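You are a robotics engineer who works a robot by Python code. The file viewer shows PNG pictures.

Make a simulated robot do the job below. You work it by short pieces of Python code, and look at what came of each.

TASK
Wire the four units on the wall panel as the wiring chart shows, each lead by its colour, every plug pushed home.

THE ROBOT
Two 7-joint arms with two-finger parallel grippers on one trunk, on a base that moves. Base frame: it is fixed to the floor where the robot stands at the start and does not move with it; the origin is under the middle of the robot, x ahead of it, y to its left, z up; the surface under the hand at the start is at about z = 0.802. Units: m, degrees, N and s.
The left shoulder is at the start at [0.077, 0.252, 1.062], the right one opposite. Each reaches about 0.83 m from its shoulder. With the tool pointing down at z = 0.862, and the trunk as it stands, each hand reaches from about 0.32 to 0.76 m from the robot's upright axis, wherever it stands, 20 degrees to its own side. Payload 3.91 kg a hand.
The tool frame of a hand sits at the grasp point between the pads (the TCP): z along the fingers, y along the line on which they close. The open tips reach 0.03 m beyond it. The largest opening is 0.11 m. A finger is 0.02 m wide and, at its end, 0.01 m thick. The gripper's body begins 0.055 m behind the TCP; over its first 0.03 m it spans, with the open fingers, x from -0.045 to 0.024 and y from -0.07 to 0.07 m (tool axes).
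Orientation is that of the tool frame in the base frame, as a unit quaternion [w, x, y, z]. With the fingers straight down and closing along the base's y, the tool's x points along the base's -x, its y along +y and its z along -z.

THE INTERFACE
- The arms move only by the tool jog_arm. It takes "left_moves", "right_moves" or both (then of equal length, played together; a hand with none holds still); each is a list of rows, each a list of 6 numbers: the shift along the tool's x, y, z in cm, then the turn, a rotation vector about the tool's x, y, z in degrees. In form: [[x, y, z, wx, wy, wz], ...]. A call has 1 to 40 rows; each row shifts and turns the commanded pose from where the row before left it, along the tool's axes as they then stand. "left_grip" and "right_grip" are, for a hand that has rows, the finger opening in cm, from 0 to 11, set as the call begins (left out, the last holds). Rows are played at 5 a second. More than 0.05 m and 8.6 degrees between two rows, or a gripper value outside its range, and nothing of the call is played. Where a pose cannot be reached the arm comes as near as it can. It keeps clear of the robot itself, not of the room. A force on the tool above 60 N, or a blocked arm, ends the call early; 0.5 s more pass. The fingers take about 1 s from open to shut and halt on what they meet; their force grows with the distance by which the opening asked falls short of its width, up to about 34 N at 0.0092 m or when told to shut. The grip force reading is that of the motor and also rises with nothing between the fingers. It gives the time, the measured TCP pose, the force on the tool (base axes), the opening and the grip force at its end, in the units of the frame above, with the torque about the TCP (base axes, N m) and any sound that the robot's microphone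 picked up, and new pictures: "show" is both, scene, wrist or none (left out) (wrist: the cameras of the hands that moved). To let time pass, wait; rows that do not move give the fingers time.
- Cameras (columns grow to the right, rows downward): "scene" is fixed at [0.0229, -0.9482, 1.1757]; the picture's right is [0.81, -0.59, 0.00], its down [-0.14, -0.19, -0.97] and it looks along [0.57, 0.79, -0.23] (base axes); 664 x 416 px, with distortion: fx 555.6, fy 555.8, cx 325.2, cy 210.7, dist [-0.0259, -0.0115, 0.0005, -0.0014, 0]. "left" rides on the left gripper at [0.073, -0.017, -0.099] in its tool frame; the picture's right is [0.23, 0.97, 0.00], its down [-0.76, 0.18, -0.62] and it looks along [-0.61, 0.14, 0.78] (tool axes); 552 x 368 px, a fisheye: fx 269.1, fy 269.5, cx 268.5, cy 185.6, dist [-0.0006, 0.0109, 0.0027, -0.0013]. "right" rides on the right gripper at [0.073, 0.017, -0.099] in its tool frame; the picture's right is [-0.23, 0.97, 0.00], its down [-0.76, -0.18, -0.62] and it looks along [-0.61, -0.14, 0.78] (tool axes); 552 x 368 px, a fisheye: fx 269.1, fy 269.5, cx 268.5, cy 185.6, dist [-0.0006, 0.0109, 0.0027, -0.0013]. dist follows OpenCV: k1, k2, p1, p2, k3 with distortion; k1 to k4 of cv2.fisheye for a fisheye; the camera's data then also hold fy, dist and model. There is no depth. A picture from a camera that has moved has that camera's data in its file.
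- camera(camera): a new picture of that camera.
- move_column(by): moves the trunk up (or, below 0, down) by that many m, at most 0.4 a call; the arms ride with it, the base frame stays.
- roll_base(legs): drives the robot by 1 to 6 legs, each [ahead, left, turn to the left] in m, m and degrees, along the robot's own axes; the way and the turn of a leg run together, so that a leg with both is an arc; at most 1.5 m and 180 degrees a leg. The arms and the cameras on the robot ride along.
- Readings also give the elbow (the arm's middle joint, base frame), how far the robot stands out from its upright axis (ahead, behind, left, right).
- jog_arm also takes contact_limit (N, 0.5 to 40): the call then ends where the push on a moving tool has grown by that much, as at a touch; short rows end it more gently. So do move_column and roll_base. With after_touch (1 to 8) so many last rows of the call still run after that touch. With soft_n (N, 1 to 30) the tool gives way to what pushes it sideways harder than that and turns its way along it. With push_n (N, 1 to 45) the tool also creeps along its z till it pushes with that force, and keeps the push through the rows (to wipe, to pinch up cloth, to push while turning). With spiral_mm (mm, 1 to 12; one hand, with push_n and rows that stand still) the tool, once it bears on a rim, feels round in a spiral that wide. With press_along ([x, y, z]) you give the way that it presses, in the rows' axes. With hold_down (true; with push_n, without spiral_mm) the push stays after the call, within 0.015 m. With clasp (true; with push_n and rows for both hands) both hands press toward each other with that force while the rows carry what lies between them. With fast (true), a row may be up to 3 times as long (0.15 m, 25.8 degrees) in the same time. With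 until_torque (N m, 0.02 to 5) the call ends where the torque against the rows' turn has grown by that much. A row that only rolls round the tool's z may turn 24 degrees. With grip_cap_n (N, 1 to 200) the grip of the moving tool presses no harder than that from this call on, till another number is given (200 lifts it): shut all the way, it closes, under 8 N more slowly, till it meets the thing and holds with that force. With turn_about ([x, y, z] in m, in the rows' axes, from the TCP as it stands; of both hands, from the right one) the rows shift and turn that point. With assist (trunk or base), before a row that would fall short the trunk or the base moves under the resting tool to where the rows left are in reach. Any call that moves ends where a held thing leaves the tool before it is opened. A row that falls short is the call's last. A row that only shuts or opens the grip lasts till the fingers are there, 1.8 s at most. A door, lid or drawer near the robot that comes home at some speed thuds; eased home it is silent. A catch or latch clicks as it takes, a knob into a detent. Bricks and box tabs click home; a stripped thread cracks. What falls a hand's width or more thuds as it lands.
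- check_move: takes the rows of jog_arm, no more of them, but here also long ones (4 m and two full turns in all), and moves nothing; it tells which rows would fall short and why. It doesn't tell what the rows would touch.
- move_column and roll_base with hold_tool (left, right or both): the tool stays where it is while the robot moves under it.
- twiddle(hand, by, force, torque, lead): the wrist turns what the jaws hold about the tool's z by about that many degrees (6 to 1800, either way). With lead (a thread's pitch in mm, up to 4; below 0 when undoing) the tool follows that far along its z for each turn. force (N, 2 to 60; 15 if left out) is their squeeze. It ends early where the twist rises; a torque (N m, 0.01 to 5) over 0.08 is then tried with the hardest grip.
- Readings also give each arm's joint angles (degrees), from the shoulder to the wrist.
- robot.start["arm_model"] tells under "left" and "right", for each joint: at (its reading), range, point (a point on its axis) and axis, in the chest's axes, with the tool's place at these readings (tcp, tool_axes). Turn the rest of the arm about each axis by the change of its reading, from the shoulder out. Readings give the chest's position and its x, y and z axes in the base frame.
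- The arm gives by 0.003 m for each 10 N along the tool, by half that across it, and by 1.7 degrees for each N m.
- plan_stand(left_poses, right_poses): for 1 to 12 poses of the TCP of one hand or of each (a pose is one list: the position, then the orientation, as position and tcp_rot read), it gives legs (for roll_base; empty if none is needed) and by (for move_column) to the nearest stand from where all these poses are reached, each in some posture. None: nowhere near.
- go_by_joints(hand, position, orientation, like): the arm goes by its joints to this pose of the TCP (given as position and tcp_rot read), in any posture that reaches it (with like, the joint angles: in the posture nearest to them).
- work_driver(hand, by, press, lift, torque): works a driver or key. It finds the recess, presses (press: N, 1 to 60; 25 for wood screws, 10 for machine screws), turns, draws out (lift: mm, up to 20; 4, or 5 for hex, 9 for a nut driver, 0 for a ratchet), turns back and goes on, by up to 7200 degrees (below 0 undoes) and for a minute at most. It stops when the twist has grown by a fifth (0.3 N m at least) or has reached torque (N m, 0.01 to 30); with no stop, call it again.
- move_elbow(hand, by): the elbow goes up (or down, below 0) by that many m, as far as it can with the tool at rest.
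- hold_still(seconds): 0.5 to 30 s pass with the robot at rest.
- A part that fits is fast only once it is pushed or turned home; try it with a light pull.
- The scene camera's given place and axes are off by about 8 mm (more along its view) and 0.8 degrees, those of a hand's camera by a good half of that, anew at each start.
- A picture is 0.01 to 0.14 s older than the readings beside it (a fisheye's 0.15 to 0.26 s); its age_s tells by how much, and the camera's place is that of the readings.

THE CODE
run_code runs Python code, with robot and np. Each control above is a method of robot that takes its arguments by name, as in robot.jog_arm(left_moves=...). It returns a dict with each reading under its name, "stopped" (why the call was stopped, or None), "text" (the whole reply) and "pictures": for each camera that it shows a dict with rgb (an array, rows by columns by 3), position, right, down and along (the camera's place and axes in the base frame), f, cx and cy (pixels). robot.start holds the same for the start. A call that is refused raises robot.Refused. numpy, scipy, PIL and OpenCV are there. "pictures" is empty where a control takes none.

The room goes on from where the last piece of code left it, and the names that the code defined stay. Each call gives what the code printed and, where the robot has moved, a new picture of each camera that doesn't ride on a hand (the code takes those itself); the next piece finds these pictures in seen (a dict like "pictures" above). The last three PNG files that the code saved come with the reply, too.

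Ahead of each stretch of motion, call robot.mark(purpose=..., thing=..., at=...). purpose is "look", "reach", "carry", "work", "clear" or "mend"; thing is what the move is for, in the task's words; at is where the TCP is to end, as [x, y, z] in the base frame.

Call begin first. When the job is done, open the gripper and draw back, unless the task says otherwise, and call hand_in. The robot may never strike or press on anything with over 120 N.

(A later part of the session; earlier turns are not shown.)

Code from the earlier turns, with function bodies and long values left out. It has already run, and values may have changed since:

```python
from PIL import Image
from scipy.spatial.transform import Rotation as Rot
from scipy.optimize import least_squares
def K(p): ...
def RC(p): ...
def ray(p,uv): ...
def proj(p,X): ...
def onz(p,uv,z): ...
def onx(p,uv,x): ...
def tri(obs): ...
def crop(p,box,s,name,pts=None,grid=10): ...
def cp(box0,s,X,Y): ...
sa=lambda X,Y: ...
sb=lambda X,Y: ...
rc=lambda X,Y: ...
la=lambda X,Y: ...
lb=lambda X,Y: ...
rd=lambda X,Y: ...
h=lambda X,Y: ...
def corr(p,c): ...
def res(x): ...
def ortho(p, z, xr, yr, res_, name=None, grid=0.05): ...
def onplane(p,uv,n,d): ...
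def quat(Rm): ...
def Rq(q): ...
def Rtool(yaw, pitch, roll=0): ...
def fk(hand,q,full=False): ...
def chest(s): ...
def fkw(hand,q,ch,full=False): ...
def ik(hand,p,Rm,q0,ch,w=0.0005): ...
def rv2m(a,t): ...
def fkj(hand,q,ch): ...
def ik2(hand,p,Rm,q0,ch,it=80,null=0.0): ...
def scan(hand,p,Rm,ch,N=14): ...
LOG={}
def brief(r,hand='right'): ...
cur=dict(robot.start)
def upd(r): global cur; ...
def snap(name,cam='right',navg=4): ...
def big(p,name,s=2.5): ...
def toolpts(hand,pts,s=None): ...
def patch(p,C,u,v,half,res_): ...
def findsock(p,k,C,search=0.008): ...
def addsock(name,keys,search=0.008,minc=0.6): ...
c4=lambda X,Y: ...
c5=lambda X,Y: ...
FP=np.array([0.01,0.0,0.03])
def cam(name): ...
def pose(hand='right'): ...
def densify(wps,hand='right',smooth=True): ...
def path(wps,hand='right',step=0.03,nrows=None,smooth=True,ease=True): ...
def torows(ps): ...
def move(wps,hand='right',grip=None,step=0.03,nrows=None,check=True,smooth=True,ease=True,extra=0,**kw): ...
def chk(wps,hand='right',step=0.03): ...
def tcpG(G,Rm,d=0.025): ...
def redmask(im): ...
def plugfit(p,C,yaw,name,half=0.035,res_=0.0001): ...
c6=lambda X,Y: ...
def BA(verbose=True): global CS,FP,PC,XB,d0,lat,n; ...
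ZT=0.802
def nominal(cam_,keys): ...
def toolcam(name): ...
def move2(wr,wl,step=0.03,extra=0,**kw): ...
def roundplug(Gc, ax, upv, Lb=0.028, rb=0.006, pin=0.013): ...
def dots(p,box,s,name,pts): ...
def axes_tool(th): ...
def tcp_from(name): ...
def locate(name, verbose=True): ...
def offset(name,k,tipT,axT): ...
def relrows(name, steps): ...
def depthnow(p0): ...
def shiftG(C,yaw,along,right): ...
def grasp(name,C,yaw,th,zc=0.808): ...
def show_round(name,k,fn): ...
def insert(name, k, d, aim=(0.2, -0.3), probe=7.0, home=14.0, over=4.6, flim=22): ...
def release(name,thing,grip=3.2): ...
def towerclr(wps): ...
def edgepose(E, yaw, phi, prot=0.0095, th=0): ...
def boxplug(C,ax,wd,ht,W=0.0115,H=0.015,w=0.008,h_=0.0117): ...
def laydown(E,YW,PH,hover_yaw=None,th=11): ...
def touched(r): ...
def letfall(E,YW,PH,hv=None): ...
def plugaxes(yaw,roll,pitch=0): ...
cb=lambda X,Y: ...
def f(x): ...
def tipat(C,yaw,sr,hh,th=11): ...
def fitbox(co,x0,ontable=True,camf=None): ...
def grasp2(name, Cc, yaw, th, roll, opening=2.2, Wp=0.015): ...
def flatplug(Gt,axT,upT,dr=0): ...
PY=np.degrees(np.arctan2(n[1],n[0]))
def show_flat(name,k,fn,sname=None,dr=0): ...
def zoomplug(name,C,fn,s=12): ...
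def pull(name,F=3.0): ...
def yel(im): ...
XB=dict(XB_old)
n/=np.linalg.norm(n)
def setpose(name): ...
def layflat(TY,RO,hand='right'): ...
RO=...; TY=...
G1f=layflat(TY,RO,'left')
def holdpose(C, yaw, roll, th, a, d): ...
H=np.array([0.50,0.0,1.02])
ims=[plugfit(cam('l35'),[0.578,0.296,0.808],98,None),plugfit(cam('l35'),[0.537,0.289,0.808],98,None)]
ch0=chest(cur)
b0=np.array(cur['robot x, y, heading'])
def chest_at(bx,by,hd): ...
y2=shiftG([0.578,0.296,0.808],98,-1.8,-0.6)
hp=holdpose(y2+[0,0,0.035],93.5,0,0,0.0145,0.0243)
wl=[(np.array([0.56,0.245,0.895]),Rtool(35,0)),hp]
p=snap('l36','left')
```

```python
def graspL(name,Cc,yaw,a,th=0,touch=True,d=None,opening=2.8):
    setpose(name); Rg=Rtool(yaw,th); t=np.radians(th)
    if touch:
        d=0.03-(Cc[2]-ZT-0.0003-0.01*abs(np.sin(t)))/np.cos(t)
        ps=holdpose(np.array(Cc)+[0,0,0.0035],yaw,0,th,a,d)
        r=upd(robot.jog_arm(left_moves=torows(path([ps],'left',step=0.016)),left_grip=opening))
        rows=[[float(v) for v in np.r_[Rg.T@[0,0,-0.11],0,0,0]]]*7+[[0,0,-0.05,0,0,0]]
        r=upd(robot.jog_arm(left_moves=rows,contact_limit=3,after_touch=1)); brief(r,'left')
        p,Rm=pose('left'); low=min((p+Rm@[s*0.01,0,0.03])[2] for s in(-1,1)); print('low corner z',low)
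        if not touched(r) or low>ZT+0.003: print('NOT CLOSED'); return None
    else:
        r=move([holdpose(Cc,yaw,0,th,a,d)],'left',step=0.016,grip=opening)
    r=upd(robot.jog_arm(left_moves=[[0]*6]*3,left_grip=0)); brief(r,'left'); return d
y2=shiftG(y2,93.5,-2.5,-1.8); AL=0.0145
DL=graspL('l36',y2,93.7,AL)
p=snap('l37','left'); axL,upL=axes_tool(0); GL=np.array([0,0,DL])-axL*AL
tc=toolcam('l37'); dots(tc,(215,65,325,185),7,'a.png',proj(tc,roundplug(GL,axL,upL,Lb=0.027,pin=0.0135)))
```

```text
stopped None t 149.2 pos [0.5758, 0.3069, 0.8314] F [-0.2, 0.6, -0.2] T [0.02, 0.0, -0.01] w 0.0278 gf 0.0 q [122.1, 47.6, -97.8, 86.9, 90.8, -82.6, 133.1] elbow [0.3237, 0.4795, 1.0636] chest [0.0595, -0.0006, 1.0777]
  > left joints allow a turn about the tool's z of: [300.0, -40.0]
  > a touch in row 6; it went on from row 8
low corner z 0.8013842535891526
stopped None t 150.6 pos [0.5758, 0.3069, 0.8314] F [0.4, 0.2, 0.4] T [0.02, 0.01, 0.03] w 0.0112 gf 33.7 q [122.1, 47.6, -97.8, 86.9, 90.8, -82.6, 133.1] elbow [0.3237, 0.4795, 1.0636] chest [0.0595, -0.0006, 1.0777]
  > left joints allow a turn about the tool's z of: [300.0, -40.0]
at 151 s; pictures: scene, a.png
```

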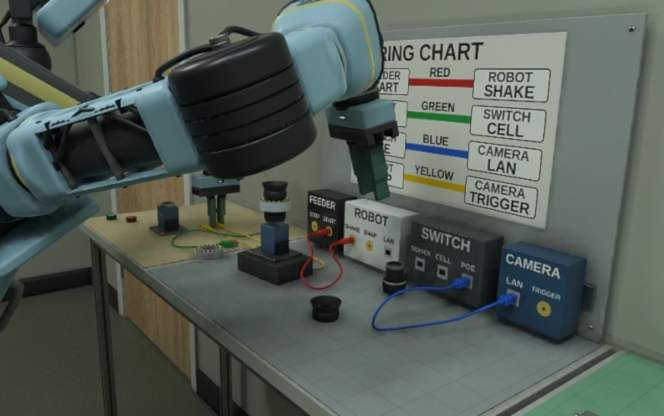

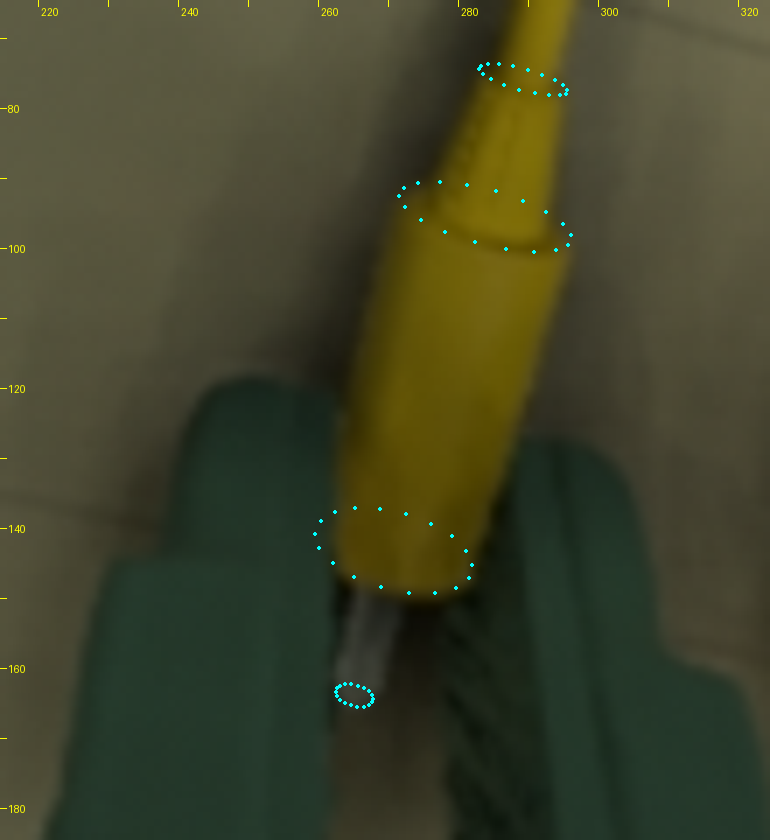

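```python
H=np.array([0.585,0.13,0.965]); HY=-8; RL=-50; RRo=46
Lp=holdpose(H,HY,RL,0,AL,DL); Rp=holdpose(H,HY,RRo,10,-0.009,0.024+0.04)
pp,RR=pose('left')
wl=[(pp+[0.004,-0.012,0.05],Rtool(88,0,0)),holdpose([0.595,0.21,0.935],40,-22,0,AL,DL),Lp]
wr=[(np.array([0.52,-0.15,1.075]),Rtool(HY,12,22)),(np.array([0.55,0.02,1.06]),Rtool(HY,10,42)),Rp]
towerclr(wr)
N=22; pr_=path(wr,'right',nrows=N); pl_=path(wl,'left',nrows=N)
print(robot.check_move(left_moves=torows(pl_),right_moves=torows(pr_))['text'])
print('min TCP distance',min(np.linalg.norm(a[0]-b[0]) for a,b in zip(pr_,pl_)),[round(float(np.linalg.norm(a[0]-b[0])),3) for a,b in zip(pr_,pl_)][-8:])
ch=chest(cur)
for hd,ps in [('right',pr_),('left',pl_)]:
    q=np.array(cur[hd+'_joint angles'])
    for p_,R_ in ps: q,ep,er,pts=ik2(hd,p_,R_,q,ch)
    print(hd,q.round(0),round(ep),pts[3].round(2),pts[5].round(2))
def blobs(p_,R_,hd):
    s=1 if hd=='right' else -1
    B=[([.081,.019*s,-.109],.022),([0,0,-.19],.07),([0,0,-.13],.04),([-0.03,0,-.072],.024)]+[([0,y,z],.026) for y in(-.042,-.02,0,.02,.042) for z in(-.075,-.09)]
    return np.array([p_+R_@b[0] for b in B]),np.array([b[1] for b in B])
def handclr(pr_,pl_):
    o=[]
    for a,b in zip(pr_,pl_):
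        A,ra=blobs(*a,'right'); B,rb=blobs(*b,'left'); o.append((np.linalg.norm(A[:,None]-B[None],axis=2)-ra[:,None]-rb[None]).min())
    return np.round(o,3)
print(handclr(pr_,pl_)[-10:],handclr([holdpose(H,HY,RRo,10,-0.009,0.024)],[Lp]))
```

```text
tower clearance 0.028
every row is in reach
min TCP distance 0.07798243177935565 [0.258, 0.227, 0.197, 0.168, 0.138, 0.107, 0.086, 0.078]
right [134.  18. -94.  93.  95. -43.  89.] 0 [ 0.39 -0.33  1.13] [ 0.51 -0.04  1.14]
left [115.  38. -71.  74. 125. -79.  26.] 0 [0.36 0.43 1.04] [0.62 0.29 1.1 ]
[0.241 0.225 0.21  0.196 0.174 0.151 0.127 0.102 0.086 0.079] [0.047]
at 151 s; pictures: scene
```

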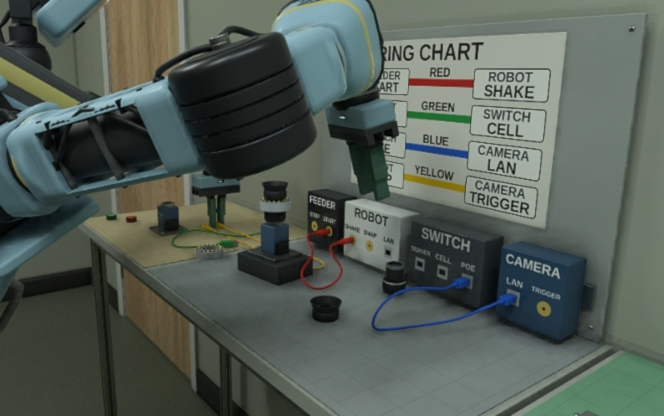

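```python
robot.mark(purpose='carry',thing='yellow lead, first plug, passed to the right hand',at=list(Lp[0].round(3)))
r=upd(robot.jog_arm(left_moves=torows(pl_)+[[0]*6]*2,right_moves=torows(pr_)+[[0]*6]*2,right_grip=2.6)); brief(r); brief(r,'left')
big(snap('r38'),'a.png'); big(snap('l38','left'),'b.png'); snap('s38','scene')
pl0,Rl0=tcp_from('l38'); Cw=pl0+Rl0@GL
c=cam('r38'); W=roundplug(Cw,Rl0@axL,Rl0@upL,Lb=0.027,pin=0.0135)
u,v=proj(c,Cw)[0].astype(int); a=dots(c,(u-50,max(v-55,0),u+50,max(v-55,0)+110),7,'c.png',proj(c,W))
tc=toolcam('l38'); b=dots(tc,(215,70,325,180),7,'c.png',proj(tc,roundplug(GL,axL,upL,Lb=0.027,pin=0.0135)))
Image.fromarray(np.hstack([np.array(a),np.array(b)])).save('c.png')
```

```text
stopped None t 155.6 pos [0.5583, 0.0879, 1.0085] F [0.1, 1.4, -1.1] T [-0.01, -0.04, 0.02] w 0.0256 gf 0.0 q [134.4, 18.4, -93.7, 92.8, 95.5, -43.3, 88.9] elbow [0.3923, -0.3271, 1.1375] chest [0.0594, -0.0006, 1.0778]
  > left joints allow a turn about the tool's z of: [200.0, -160.0]
  > right joints allow a turn about the tool's z of: [120.0, -260.0]
stopped None t 155.6 pos [0.5999, 0.1459, 0.9826] F [0.2, -0.4, -0.4] T [0.03, -0.01, -0.01] w 0.0112 gf 33.9 q [114.7, 38.2, -70.5, 74.2, 124.8, -79.2, 26.5] elbow [0.3525, 0.4352, 1.0406] chest [0.0594, -0.0006, 1.0778]
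  > left joints allow a turn about the tool's z of: [200.0, -160.0]
  > right joints allow a turn about the tool's z of: [120.0, -260.0]
at 156 s; pictures: scene, a.png, b.png, c.png
```

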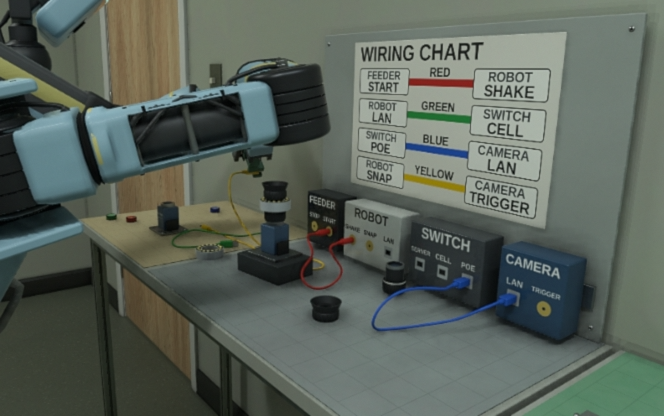

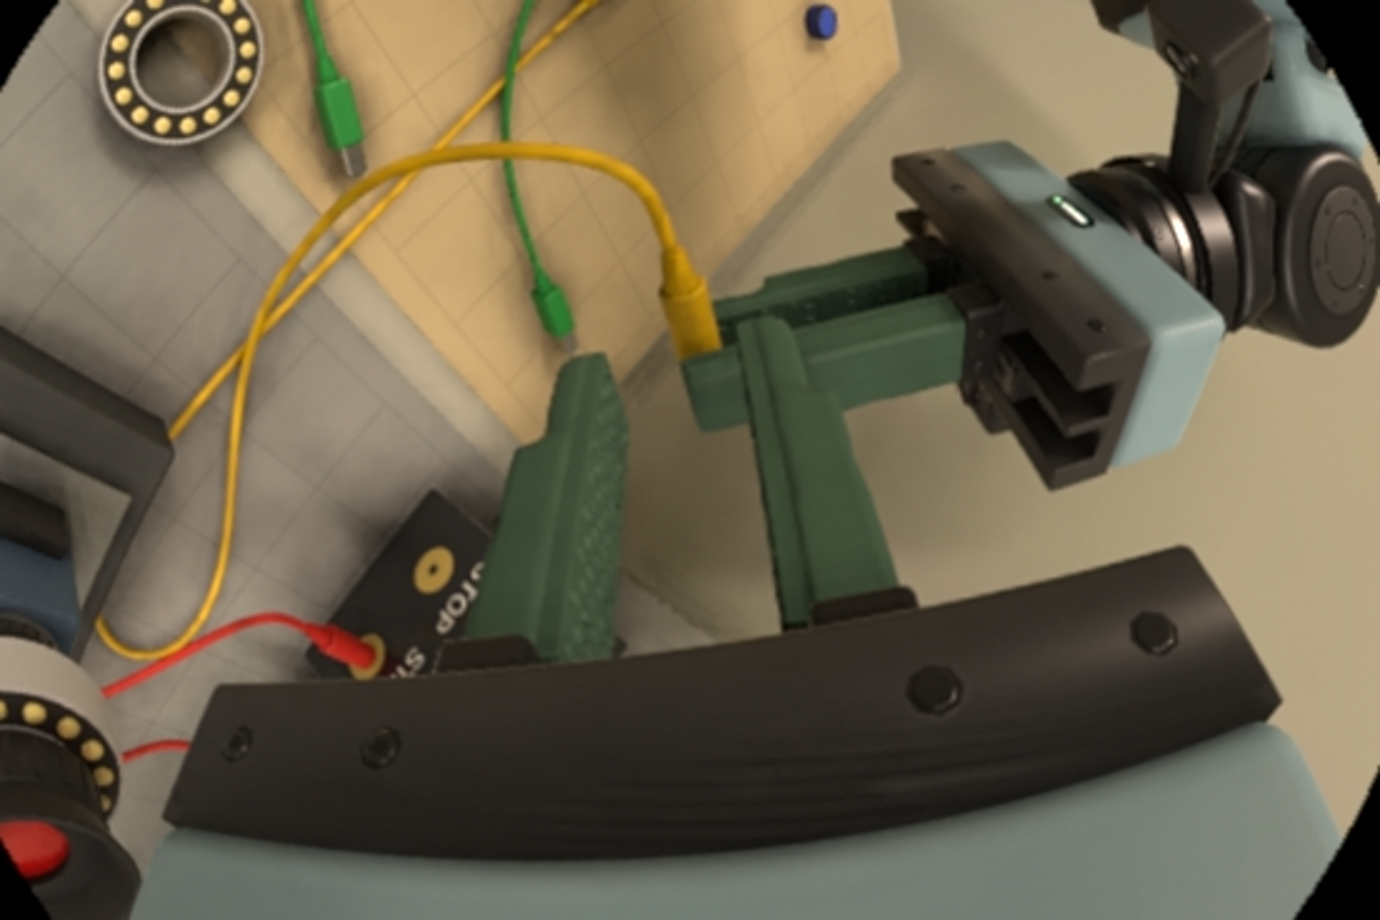

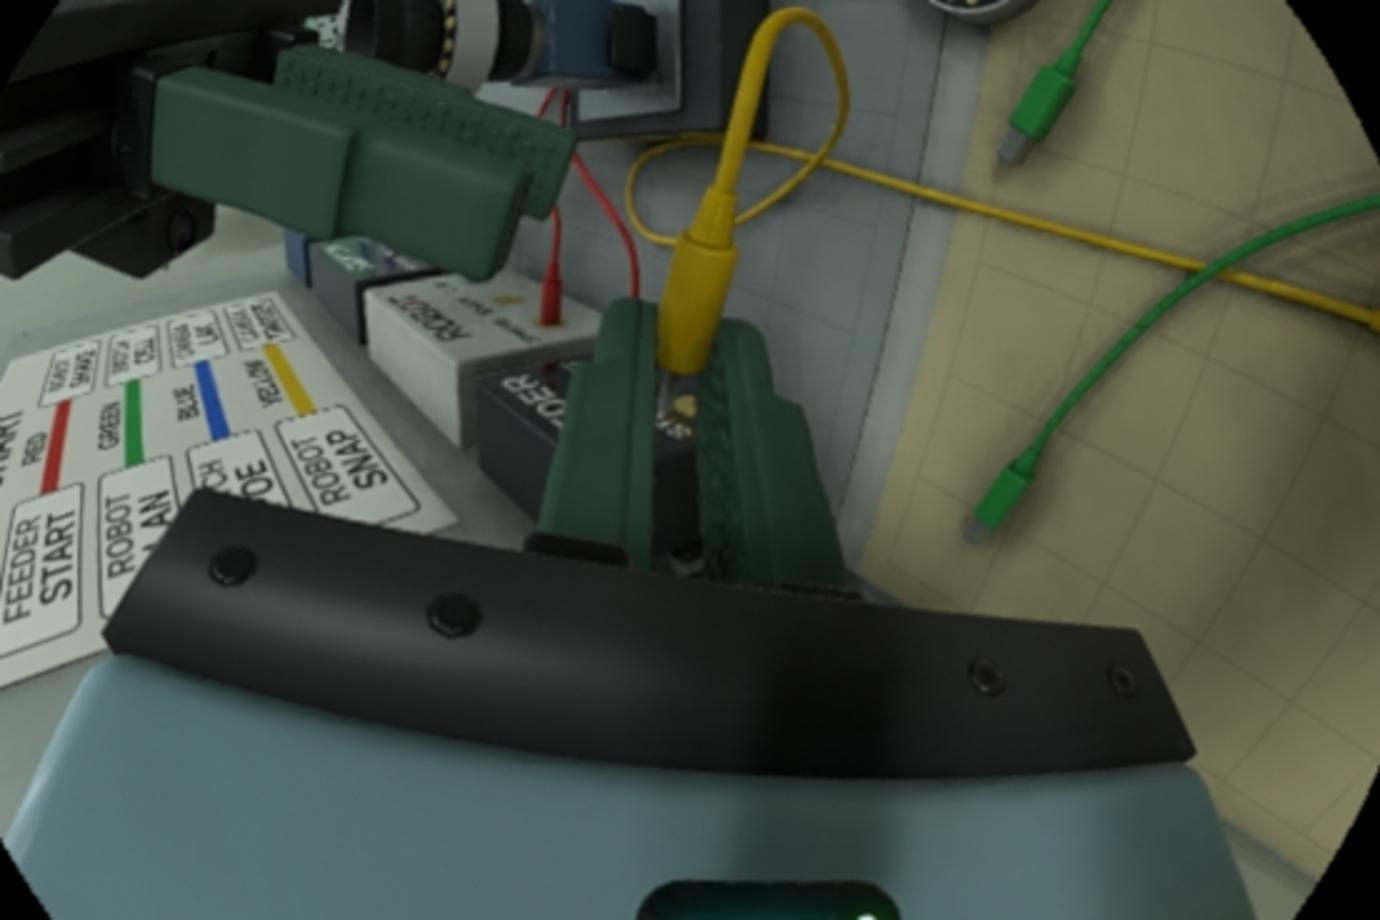

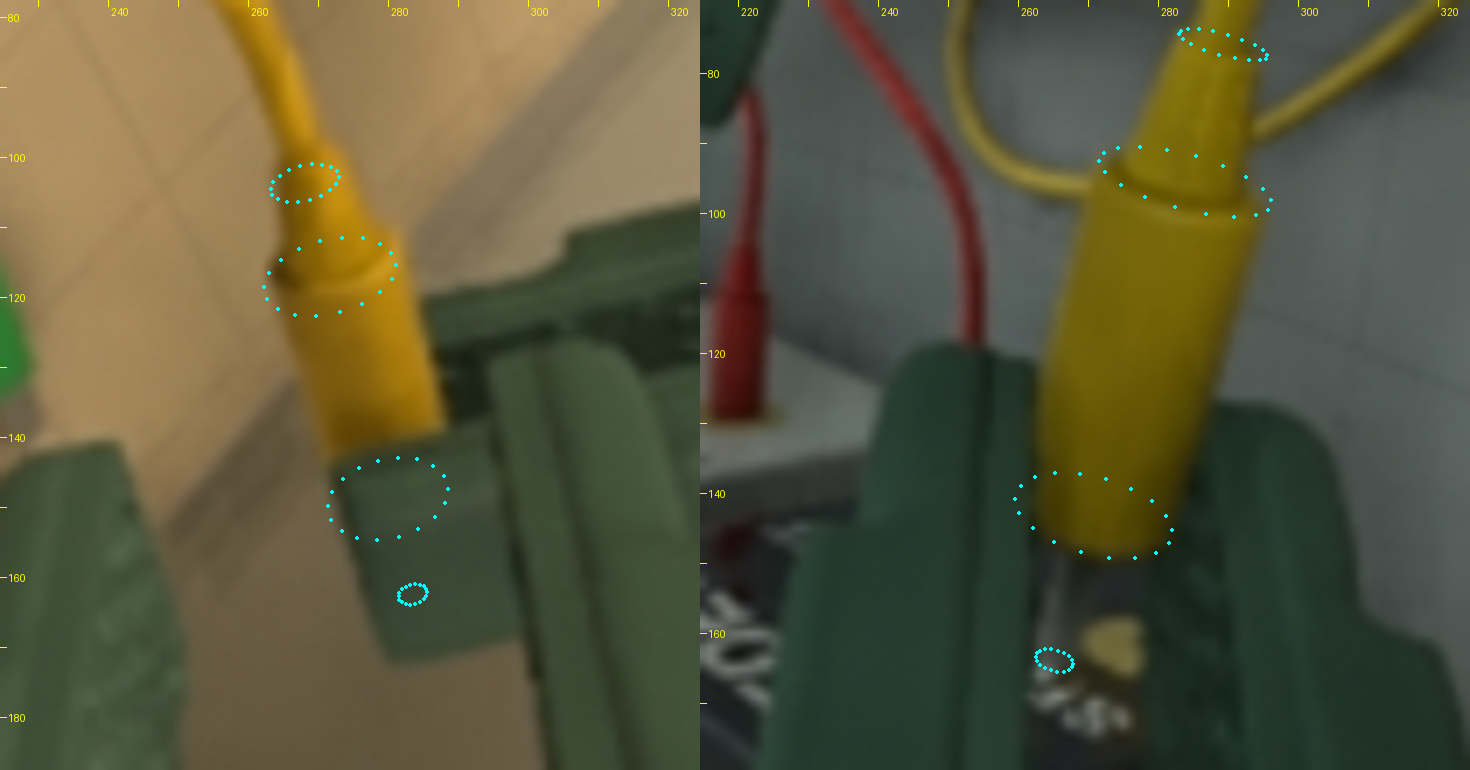

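```python
def fingerpts(name):
    p,Rm=tcp_from(name); w=LOG[name]['w']/2+FP[1]
    return np.array([p+Rm@[sx*FP[0],sy*w,FP[2]] for sy in(-1,1) for sx in(1,-1)])
c=cam('l38'); uv=proj(c,fingerpts('r38')); print(uv)
dots(c,(170,30,250,125),10,'a.png',uv)
```

```text
[[229.6361  52.2711]
 [217.677   85.1639]
 [214.5765  62.7602]
 [201.5642 102.2806]]
at 156 s; pictures: a.png
```

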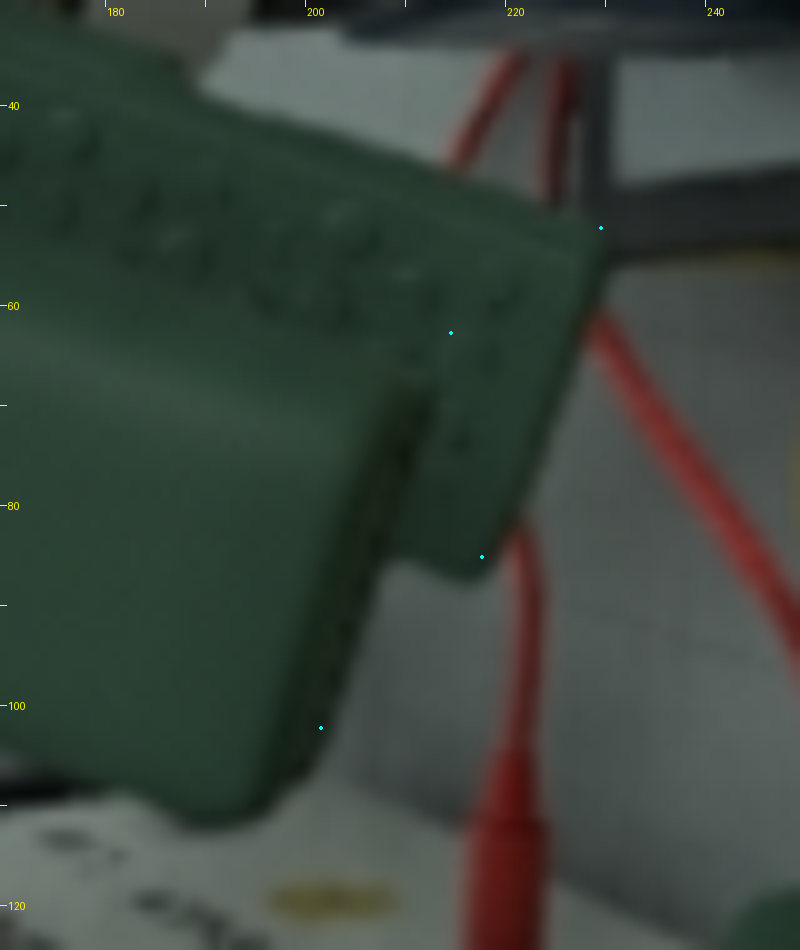

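```python
def solve_delta(rn,ln,Cw,axw,duv_plug,fobs,back=0.0135):
    cR,cL=cam(rn),cam(ln); F0=fingerpts(rn); X=Cw-axw*back; u0=proj(cR,X)[0]+duv_plug
    def f(dl): return np.r_[(proj(cR,X-dl)[0]-u0)/0.5,((proj(cL,F0+dl)-fobs)/1.0).ravel()]
    s=least_squares(f,np.zeros(3),x_scale=0.001); print('right hand is off by (its tool axes, mm)',(tcp_from(rn)[1].T@s.x*1000).round(1),s.fun.round(1)); return s.x
axw=Rl0@axL
dl=solve_delta('r38','l38',Cw,axw,np.array([1.3,-3.2]),np.array([[230.5,55.5],[217,88.5],[213.5,68],[200.5,107.5]]))
pr0,Rr0=tcp_from('r38'); pr0=pr0+dl
print('plug axis in right tool',Rr0.T@axw,axes_tool(10)[0])
AR=-0.009; DG=0.024
tgt=Cw+axw*AR-Rr0[:,2]*DG; dt=Rr0.T@(tgt-pr0)*100; print(dt)
rows=[[dt[0]*0.6,dt[1]*0.6,dt[2]*0.2,0,0,0],[dt[0]*0.4,dt[1]*0.4,dt[2]*0.3,0,0,0],[0,0,dt[2]*0.3,0,0,0],[0,0,dt[2]*0.2,0,0,0]]
robot.mark(purpose='reach',thing='yellow plug in the left hand',at=list(tgt.round(3)))
r=upd(robot.jog_arm(right_moves=[[float(v) for v in x] for x in rows]+[[0]*6]*2,contact_limit=4)); brief(r); brief(r,'left')
a=crop(snap('r39'),(205,80,355,220),5,'a.png'); b=crop(snap('l39','left'),(205,50,355,190),5,'a.png')
Image.fromarray(np.hstack([np.array(a),np.array(b)])).save('a.png')
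```

```text
right hand is off by (its tool axes, mm) [-2.4 -1.1  0.3] [-0.7 -0.8 -1.4  0.7  0.4  0.1  0.7 -0.5  1.  -1.3]
plug axis in right tool [-0.9856 -0.0023  0.1695] [-0.9848  0.      0.1736]
[0.197  0.2351 4.0022]
stopped None t 157.8 pos [0.5676, 0.1162, 0.9835] F [-0.7, 0.2, -0.1] T [-0.01, 0.01, 0.03] w 0.0256 gf 0.1 q [131.4, 13.2, -94.5, 87.5, 93.1, -41.6, 88.8] elbow [0.4008, -0.2992, 1.1174] chest [0.0595, -0.0007, 1.0778]
  > right joints allow a turn about the tool's z of: [80.0, -260.0]
stopped None t 157.8 pos [0.5999, 0.1457, 0.9826] F [0.0, 0.2, -0.4] T [0.01, 0.03, 0.01] w 0.0112 gf 34.1 q [114.7, 38.2, -70.5, 74.3, 124.8, -79.2, 26.5] elbow [0.3525, 0.4352, 1.0406] chest [0.0595, -0.0007, 1.0778]
  > right joints allow a turn about the tool's z of: [80.0, -260.0]
at 158 s; pictures: scene, a.png
```

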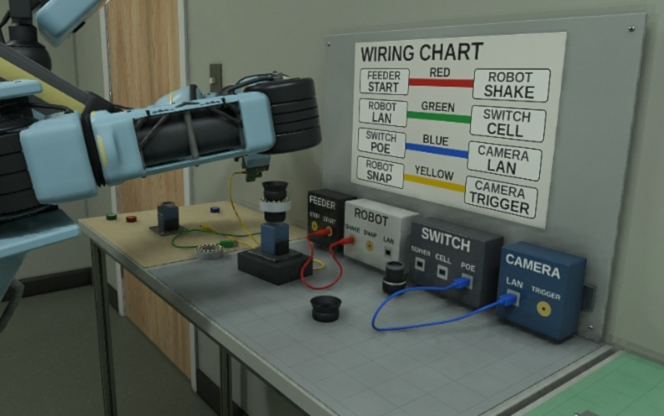

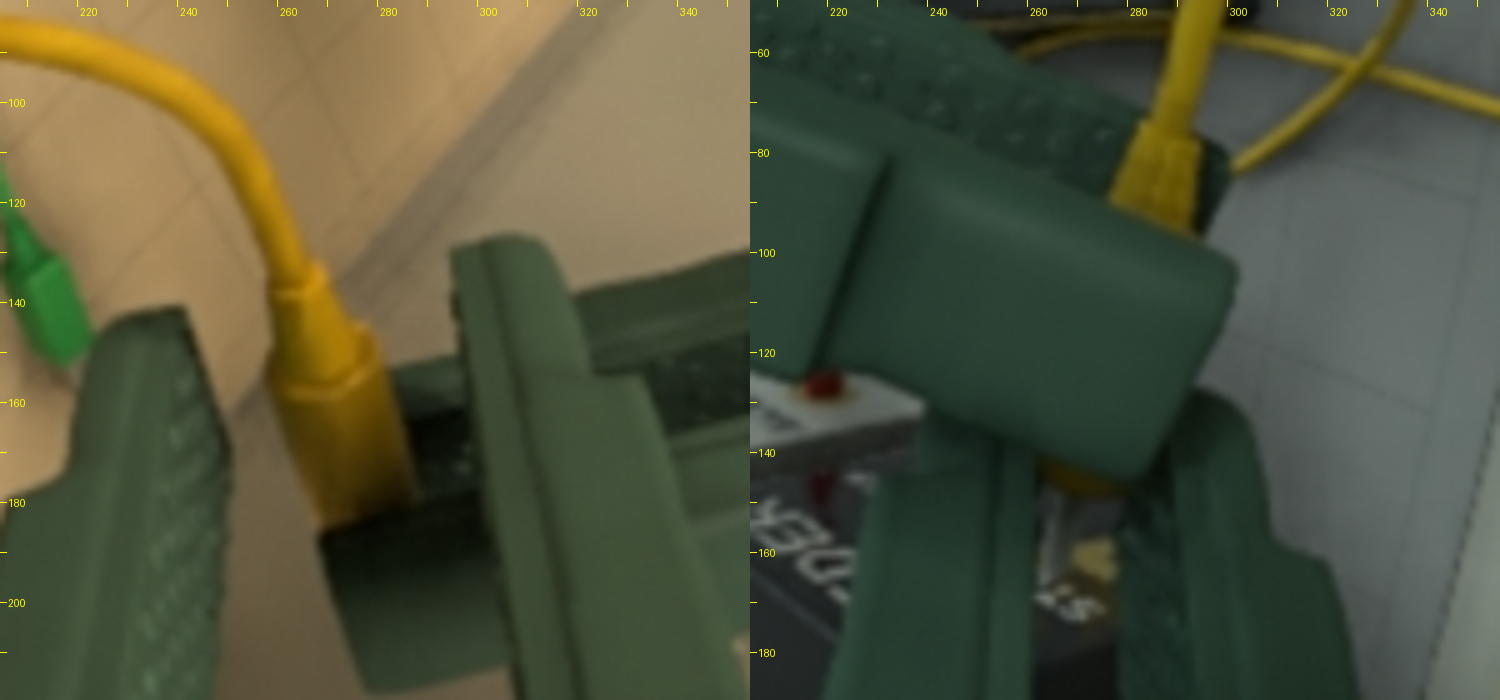

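```python
r=upd(robot.jog_arm(right_moves=[[0]*6]*3,right_grip=0)); brief(r); brief(r,'left')
if 0.009<r['right_gripper_width']<0.0125:
    robot.mark(purpose='clear',thing='yellow plug, left hand lets go',at=[0.61,0.18,1.01])
    r=upd(robot.jog_arm(left_moves=[[0]*6,[0]*6,[-0.2,0,-0.5,0,0,0],[-0.2,0,-1.3,0,0,0],[0,0,-1.7,0,0,0]],left_grip=2.4)); brief(r); brief(r,'left')
axT,upT=axes_tool(10); Gt=np.array([0,0,DG])-axT*AR
snap('r40'); snap('l40','left'); tc=toolcam('r40'); dots(tc,(230,110,320,220),8,'a.png',proj(tc,roundplug(Gt,axT,upT,Lb=0.027,pin=0.0135)))
big(LOG['l40'],'b.png')
```

```text
stopped None t 158.8 pos [0.5676, 0.1162, 0.9834] F [-0.6, -0.4, 0.1] T [-0.05, 0.03, 0.01] w 0.0107 gf 34.2 q [131.4, 13.2, -94.6, 87.6, 93.1, -41.6, 88.9] elbow [0.4008, -0.2992, 1.1174] chest [0.0595, -0.0006, 1.0778]
  > right joints allow a turn about the tool's z of: [80.0, -260.0]
stopped None t 158.8 pos [0.6, 0.1459, 0.9826] F [0.4, 0.7, 0.6] T [0.03, -0.03, 0.02] w 0.0112 gf 33.8 q [114.7, 38.2, -70.5, 74.2, 124.8, -79.2, 26.5] elbow [0.3525, 0.4352, 1.0406] chest [0.0595, -0.0006, 1.0778]
  > right joints allow a turn about the tool's z of: [80.0, -260.0]
stopped None t 160.5 pos [0.5676, 0.1163, 0.9834] F [0.5, -1.1, 0.0] T [0.03, 0.02, 0.0] w 0.0107 gf 33.9 q [131.4, 13.2, -94.5, 87.5, 93.1, -41.6, 88.8] elbow [0.403, -0.3015, 1.1184] chest [0.0595, -0.0006, 1.0778]
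  > left joints allow a turn about the tool's z of: [200.0, -160.0]
stopped None t 160.5 pos [0.6076, 0.1718, 1.0038] F [-0.3, 0.3, -0.3] T [0.0, -0.02, 0.02] w 0.0242 gf 0.1 q [116.7, 38.7, -69.1, 70.4, 125.7, -83.9, 25.1] elbow [0.3548, 0.4378, 1.052] chest [0.0595, -0.0006, 1.0778]
  > left joints allow a turn about the tool's z of: [200.0, -160.0]
at 161 s; pictures: scene, a.png, b.png
```

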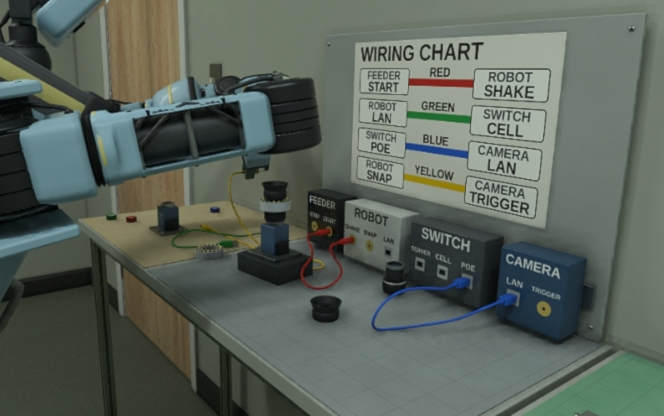

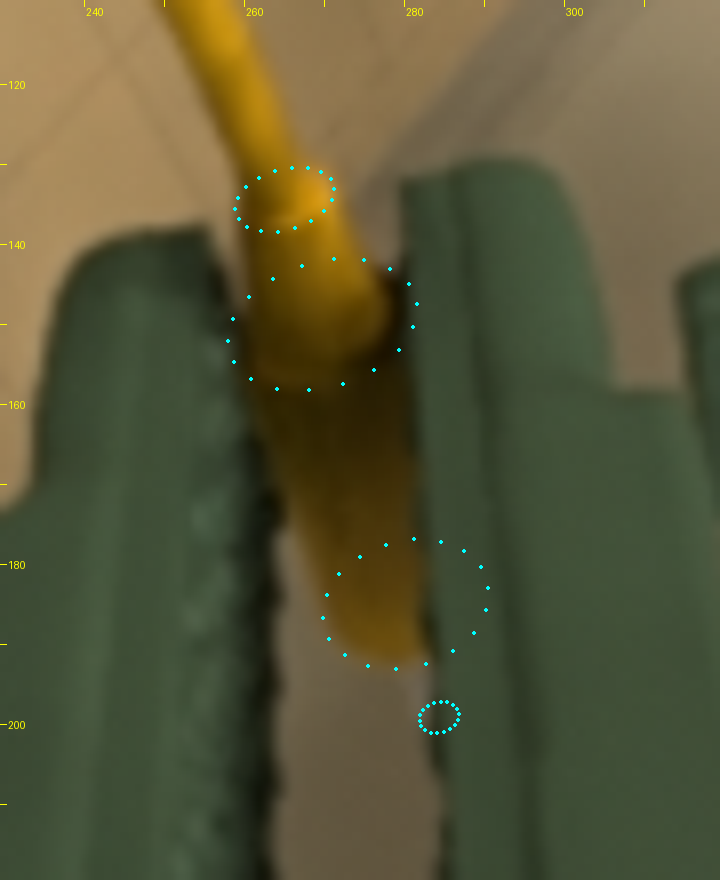

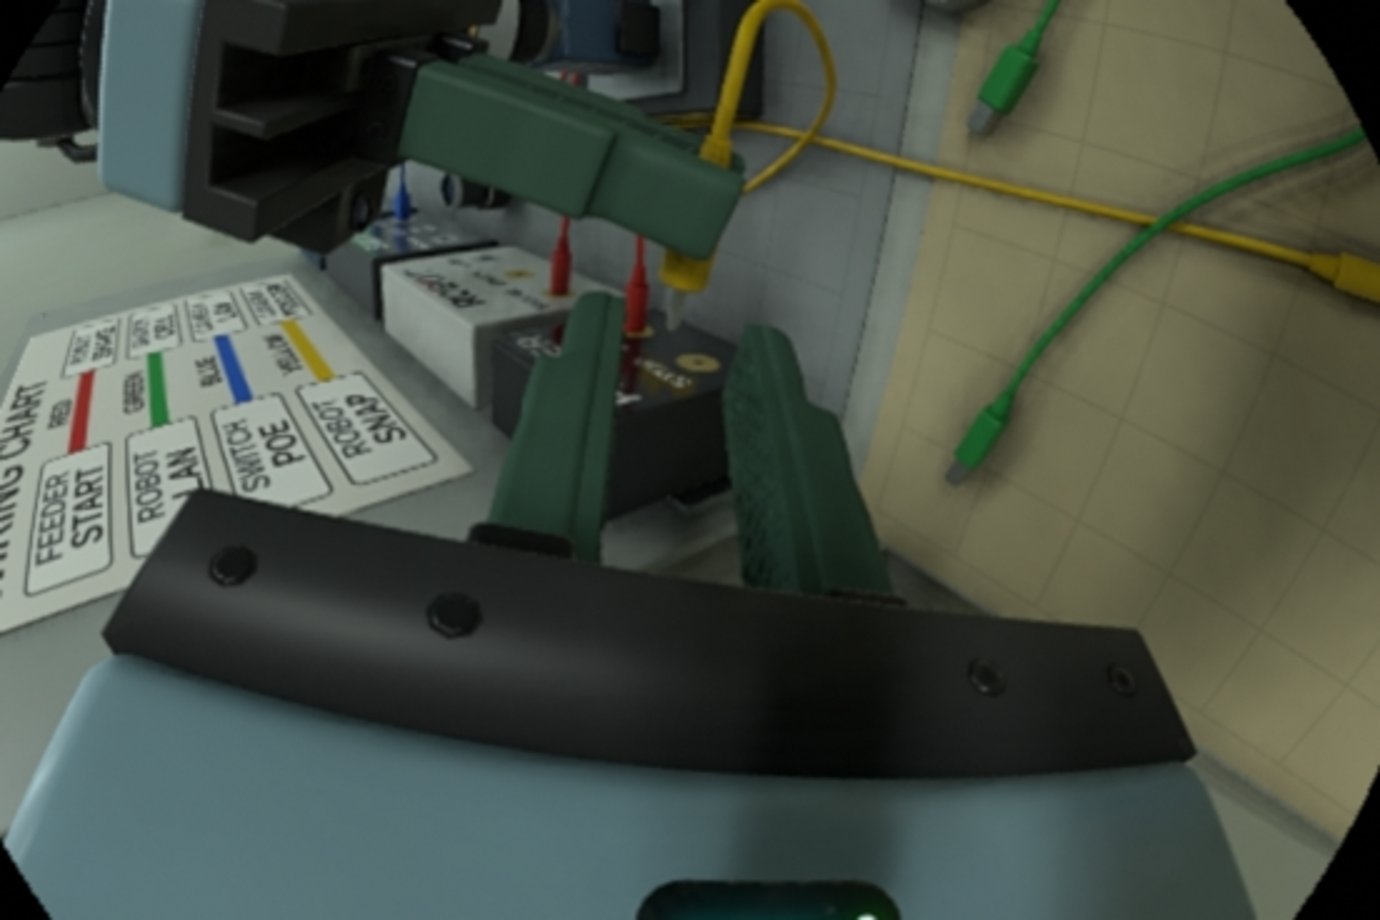

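```python
tipT=Gt+axT*0.027; PY=np.degrees(np.arctan2(n[1],n[0]))
hold=lambda C,yaw,roll: holdpose(C,yaw,roll,10,AR,DG)
pre=XB['SNAP']-n*0.033
wr=[hold([0.625,0.075,0.965],-4,22),hold([0.648,-0.02,0.95],0,5),hold([0.655,-0.125,0.915],PY,6),hold(pre,PY,6)]
towerclr(wr)
g1=shiftG(G1f,-20,1.5,12.5); print(g1)
pp,RR=pose('left')
wl=[(pp+[-0.01,0.025,0.005],Rtool(-10,0,-38)),(np.array([0.53,0.15,0.93]),Rtool(-19,-10,0))]
pr_=path(wr,'right',step=0.024); N=len(pr_)-1; pl_=path(wl,'left',nrows=N)
print(robot.check_move(left_moves=torows(pl_),right_moves=torows(pr_))['text'],handclr(pr_,pl_))
if handclr(pr_,pl_).min()>0.04:
    robot.mark(purpose='carry',thing='yellow lead, first plug to ROBOT SNAP',at=list(wr[-1][0].round(3)))
    r=upd(robot.jog_arm(left_moves=torows(pl_)+[[0]*6]*2,right_moves=torows(pr_)+[[0]*6]*2)); brief(r); brief(r,'left')
    p=snap('r41'); big(p,'a.png'); snap('s41','scene'); big(snap('l41','left'),'c.png')
    addsock('r41',['STOP','RLAN','SERVER','CELL'],0.005); locate('r41'); offset('r41','SNAP',tipT,axT); show_round('r41','SNAP','b.png')
```

```text
tower clearance 0.036
[0.519  0.1342 0.8091]
every row is in reach [0.073 0.071 0.07  0.072 0.074 0.076 0.082 0.095 0.11  0.123 0.14  0.159
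 0.177 0.192 0.2   0.202 0.195 0.187 0.183]
stopped None t 164.9 pos [0.6459, -0.1505, 0.8708] F [-0.1, -0.8, -0.3] T [0.01, 0.03, 0.0] w 0.0107 gf 33.8 q [130.5, 26.6, -105.2, 75.6, 97.3, -69.7, 45.9] elbow [0.3837, -0.3757, 1.1003] chest [0.0597, 0.0001, 1.0763]
  > left joints allow a turn about the tool's z of: [210.0, -130.0]
  > right joints allow a turn about the tool's z of: [130.0, -210.0]
stopped None t 164.9 pos [0.5314, 0.152, 0.9306] F [0.4, 0.8, 1.1] T [0.0, -0.04, -0.03] w 0.0242 gf 0.0 q [128.3, 29.3, -89.8, 88.4, 101.8, -101.0, 40.9] elbow [0.3796, 0.3913, 1.1001] chest [0.0597, 0.0001, 1.0763]
  > left joints allow a turn about the tool's z of: [210.0, -130.0]
  > right joints allow a turn about the tool's z of: [130.0, -210.0]
r41 STOP [505.2 144.9] 0.96 [-0.2 -1. ]
r41 RLAN [204.3 228.5] 0.59 [-0.2 -0.4]
r41 SERVER [109.6 250.5] 0.98 [-1.  -0.8]
r41 CELL [ 67.4 259.1] 0.99 [-1.  -0.8]
r41 shift [-0.6 -0.4  0.2] [ 0.02 -0.04 -0.02] res [[-0.1, -0.1], [-0.1, 0.0], [0.1, -0.0]]
tip rel. socket (depth, left, up) mm [-5.9  2.2 -2.8] axis (left, up) deg [-0.08 -0.19] roll 6.09
at 165 s; pictures: scene, a.png, c.png, b.png
```

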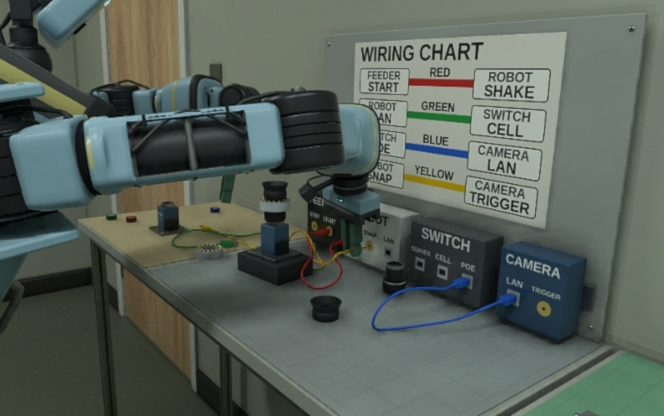

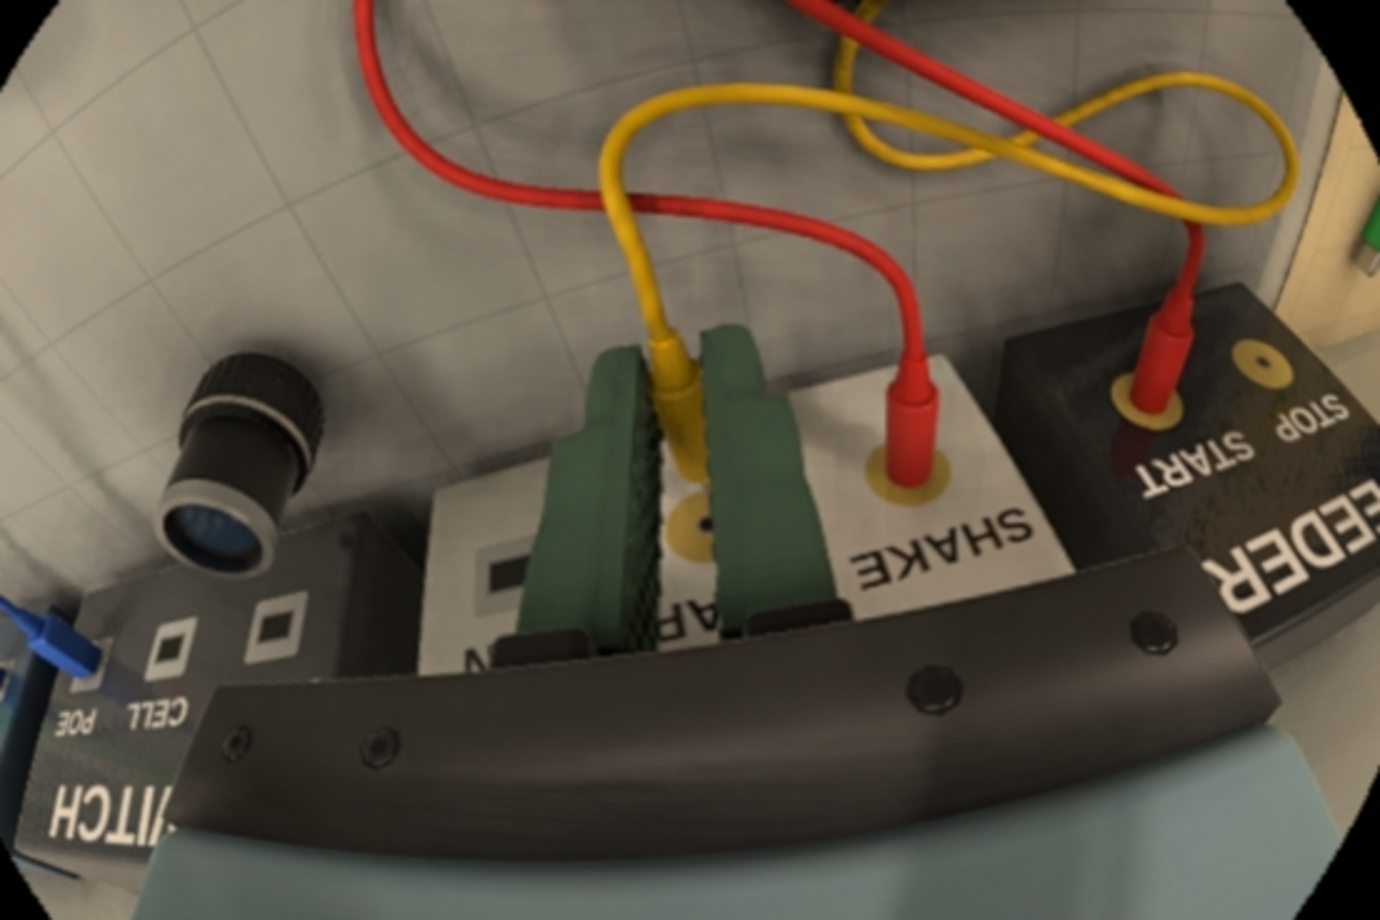

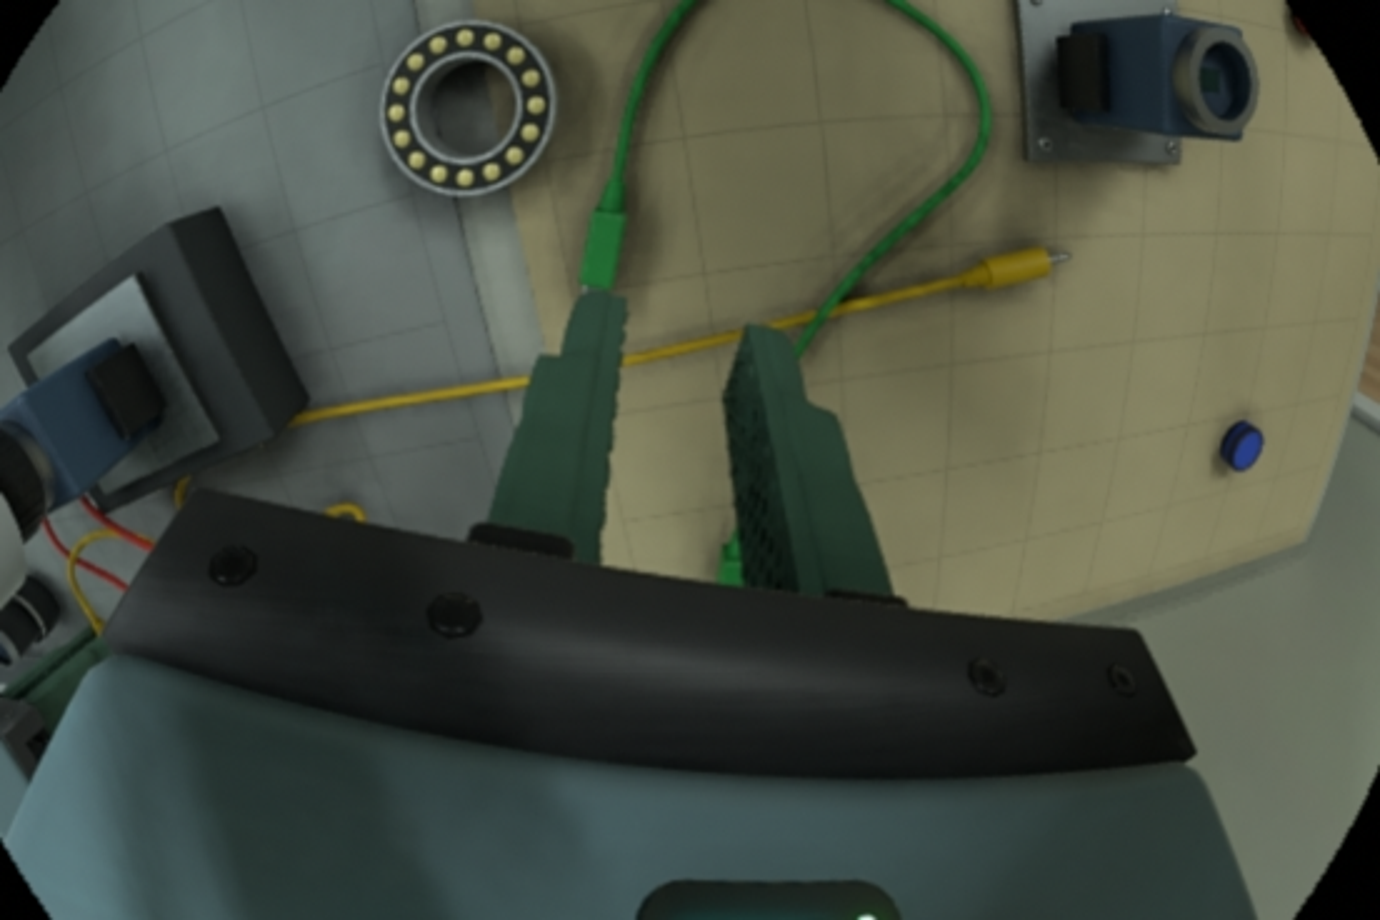

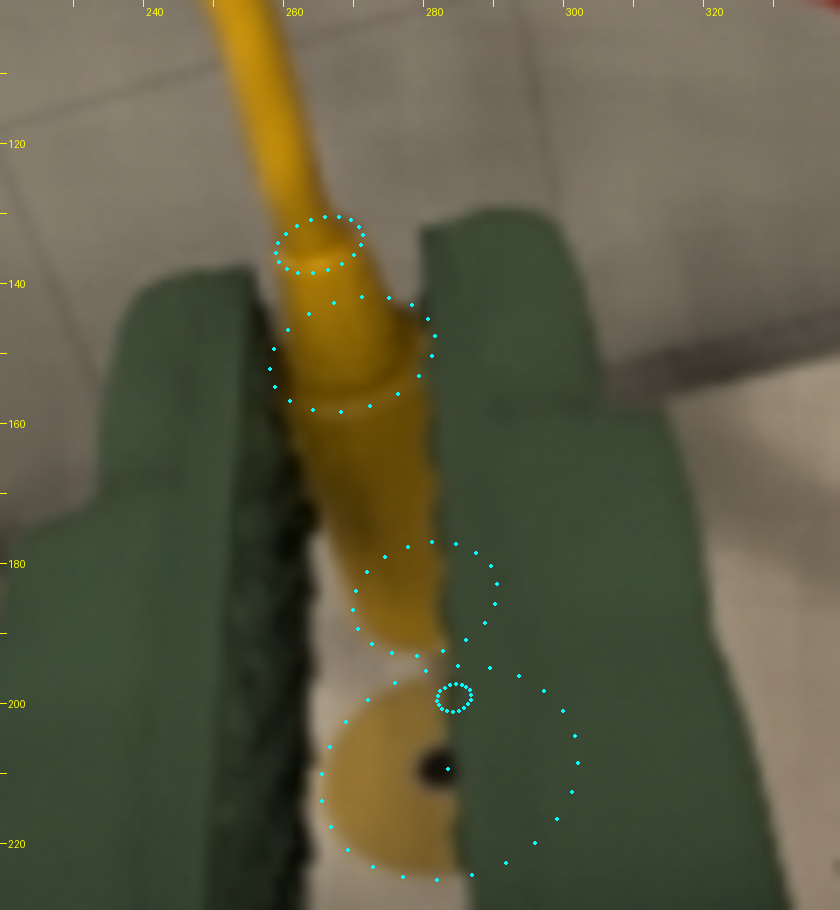

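```python
d=offset('r41','SNAP',tipT,axT); print(d)
r=insert('r41','SNAP',d)
print(type(r), r if isinstance(r,bool) else r.get('text'))
```

```text
tip rel. socket (depth, left, up) mm [-5.9  2.2 -2.8] axis (left, up) deg [-0.08 -0.19] roll 6.09
[-0.006   0.0019 -0.0028]
stopped None t 166.6 pos [0.657, -0.1524, 0.8763] F [-3.1, -0.7, -0.1] T [0.01, 0.03, -0.02] w 0.0107 gf 34.1 q [129.9, 25.0, -104.3, 70.9, 98.2, -70.8, 42.9] elbow [0.3919, -0.3656, 1.0988] chest [0.0595, 0.0002, 1.0763]
  > right joints allow a turn about the tool's z of: [130.0, -210.0]
[11.  -2.4  5.5] expected 12.922900809708388
stopped None t 168.5 pos [0.6655, -0.1521, 0.8756] F [-12.6, -1.3, -1.0] T [-0.01, 0.26, 0.03] w 0.0107 gf 34.1 q [129.6, 23.3, -104.5, 67.2, 99.6, -71.4, 40.6] elbow [0.3912, -0.3562, 1.0982] chest [0.0584, 0.0001, 1.0765]
  > right joints allow a turn about the tool's z of: [130.0, -210.0]
  > heard: snap
[19.5 -2.5  4.8] expected 19.922900809708388
<class 'dict'> t: 168.5
left_position: [0.529, 0.1512, 0.932]
left_tcp_rot: [-0.085, 0.165, 0.982, 0.015]
left_ft_force: [0.7, -0.1, 1.0]
left_mean force: [-0.05, -0.04, -0.06]
left_wrist_torque: [0.02, 0.02, 0.0]
left_gripper_width: 0.0242
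left_grip_force: 0.1
left_joint angles: [128.3, 29.3, -89.8, 88.4, 101.8, -101.0, 40.9]
left_elbow: [0.3796, 0.3913, 1.1001]
right_position: [0.6655, -0.1521, 0.8756]
right_tcp_rot: [0.078, -0.017, 0.995, 0.054]
right_ft_force: [-12.6, -1.3, -1.0]
right_mean force: [-12.07, -0.82, -0.92]
right_wrist_torque: [-0.01, 0.26, 0.03]
right_gripper_width: 0.0107
right_grip_force: 34.1
right_joint angles: [129.6, 23.3, -104.5, 67.2, 99.6, -71.4, 40.6]
right_elbow: [0.3912, -0.3562, 1.0982]
right joints allow a turn about the tool's z of: [130.0, -210.0]
trunk travel left (down, up): [-0.33, 0.185]
robot x, y, heading: [0.0007, -0.0008, 0.0]
stands out: [0.702, 0.312, 0.455, 0.433]
chest position: [0.0584, 0.0001, 1.0765]
chest axes: [[0.8475, -0.0001, -0.5308], [0.0001, 1.0, 0.0001], [0.5308, -0.0001, 0.8475]]
heard: snap
at 169 s; pictures: scene
```

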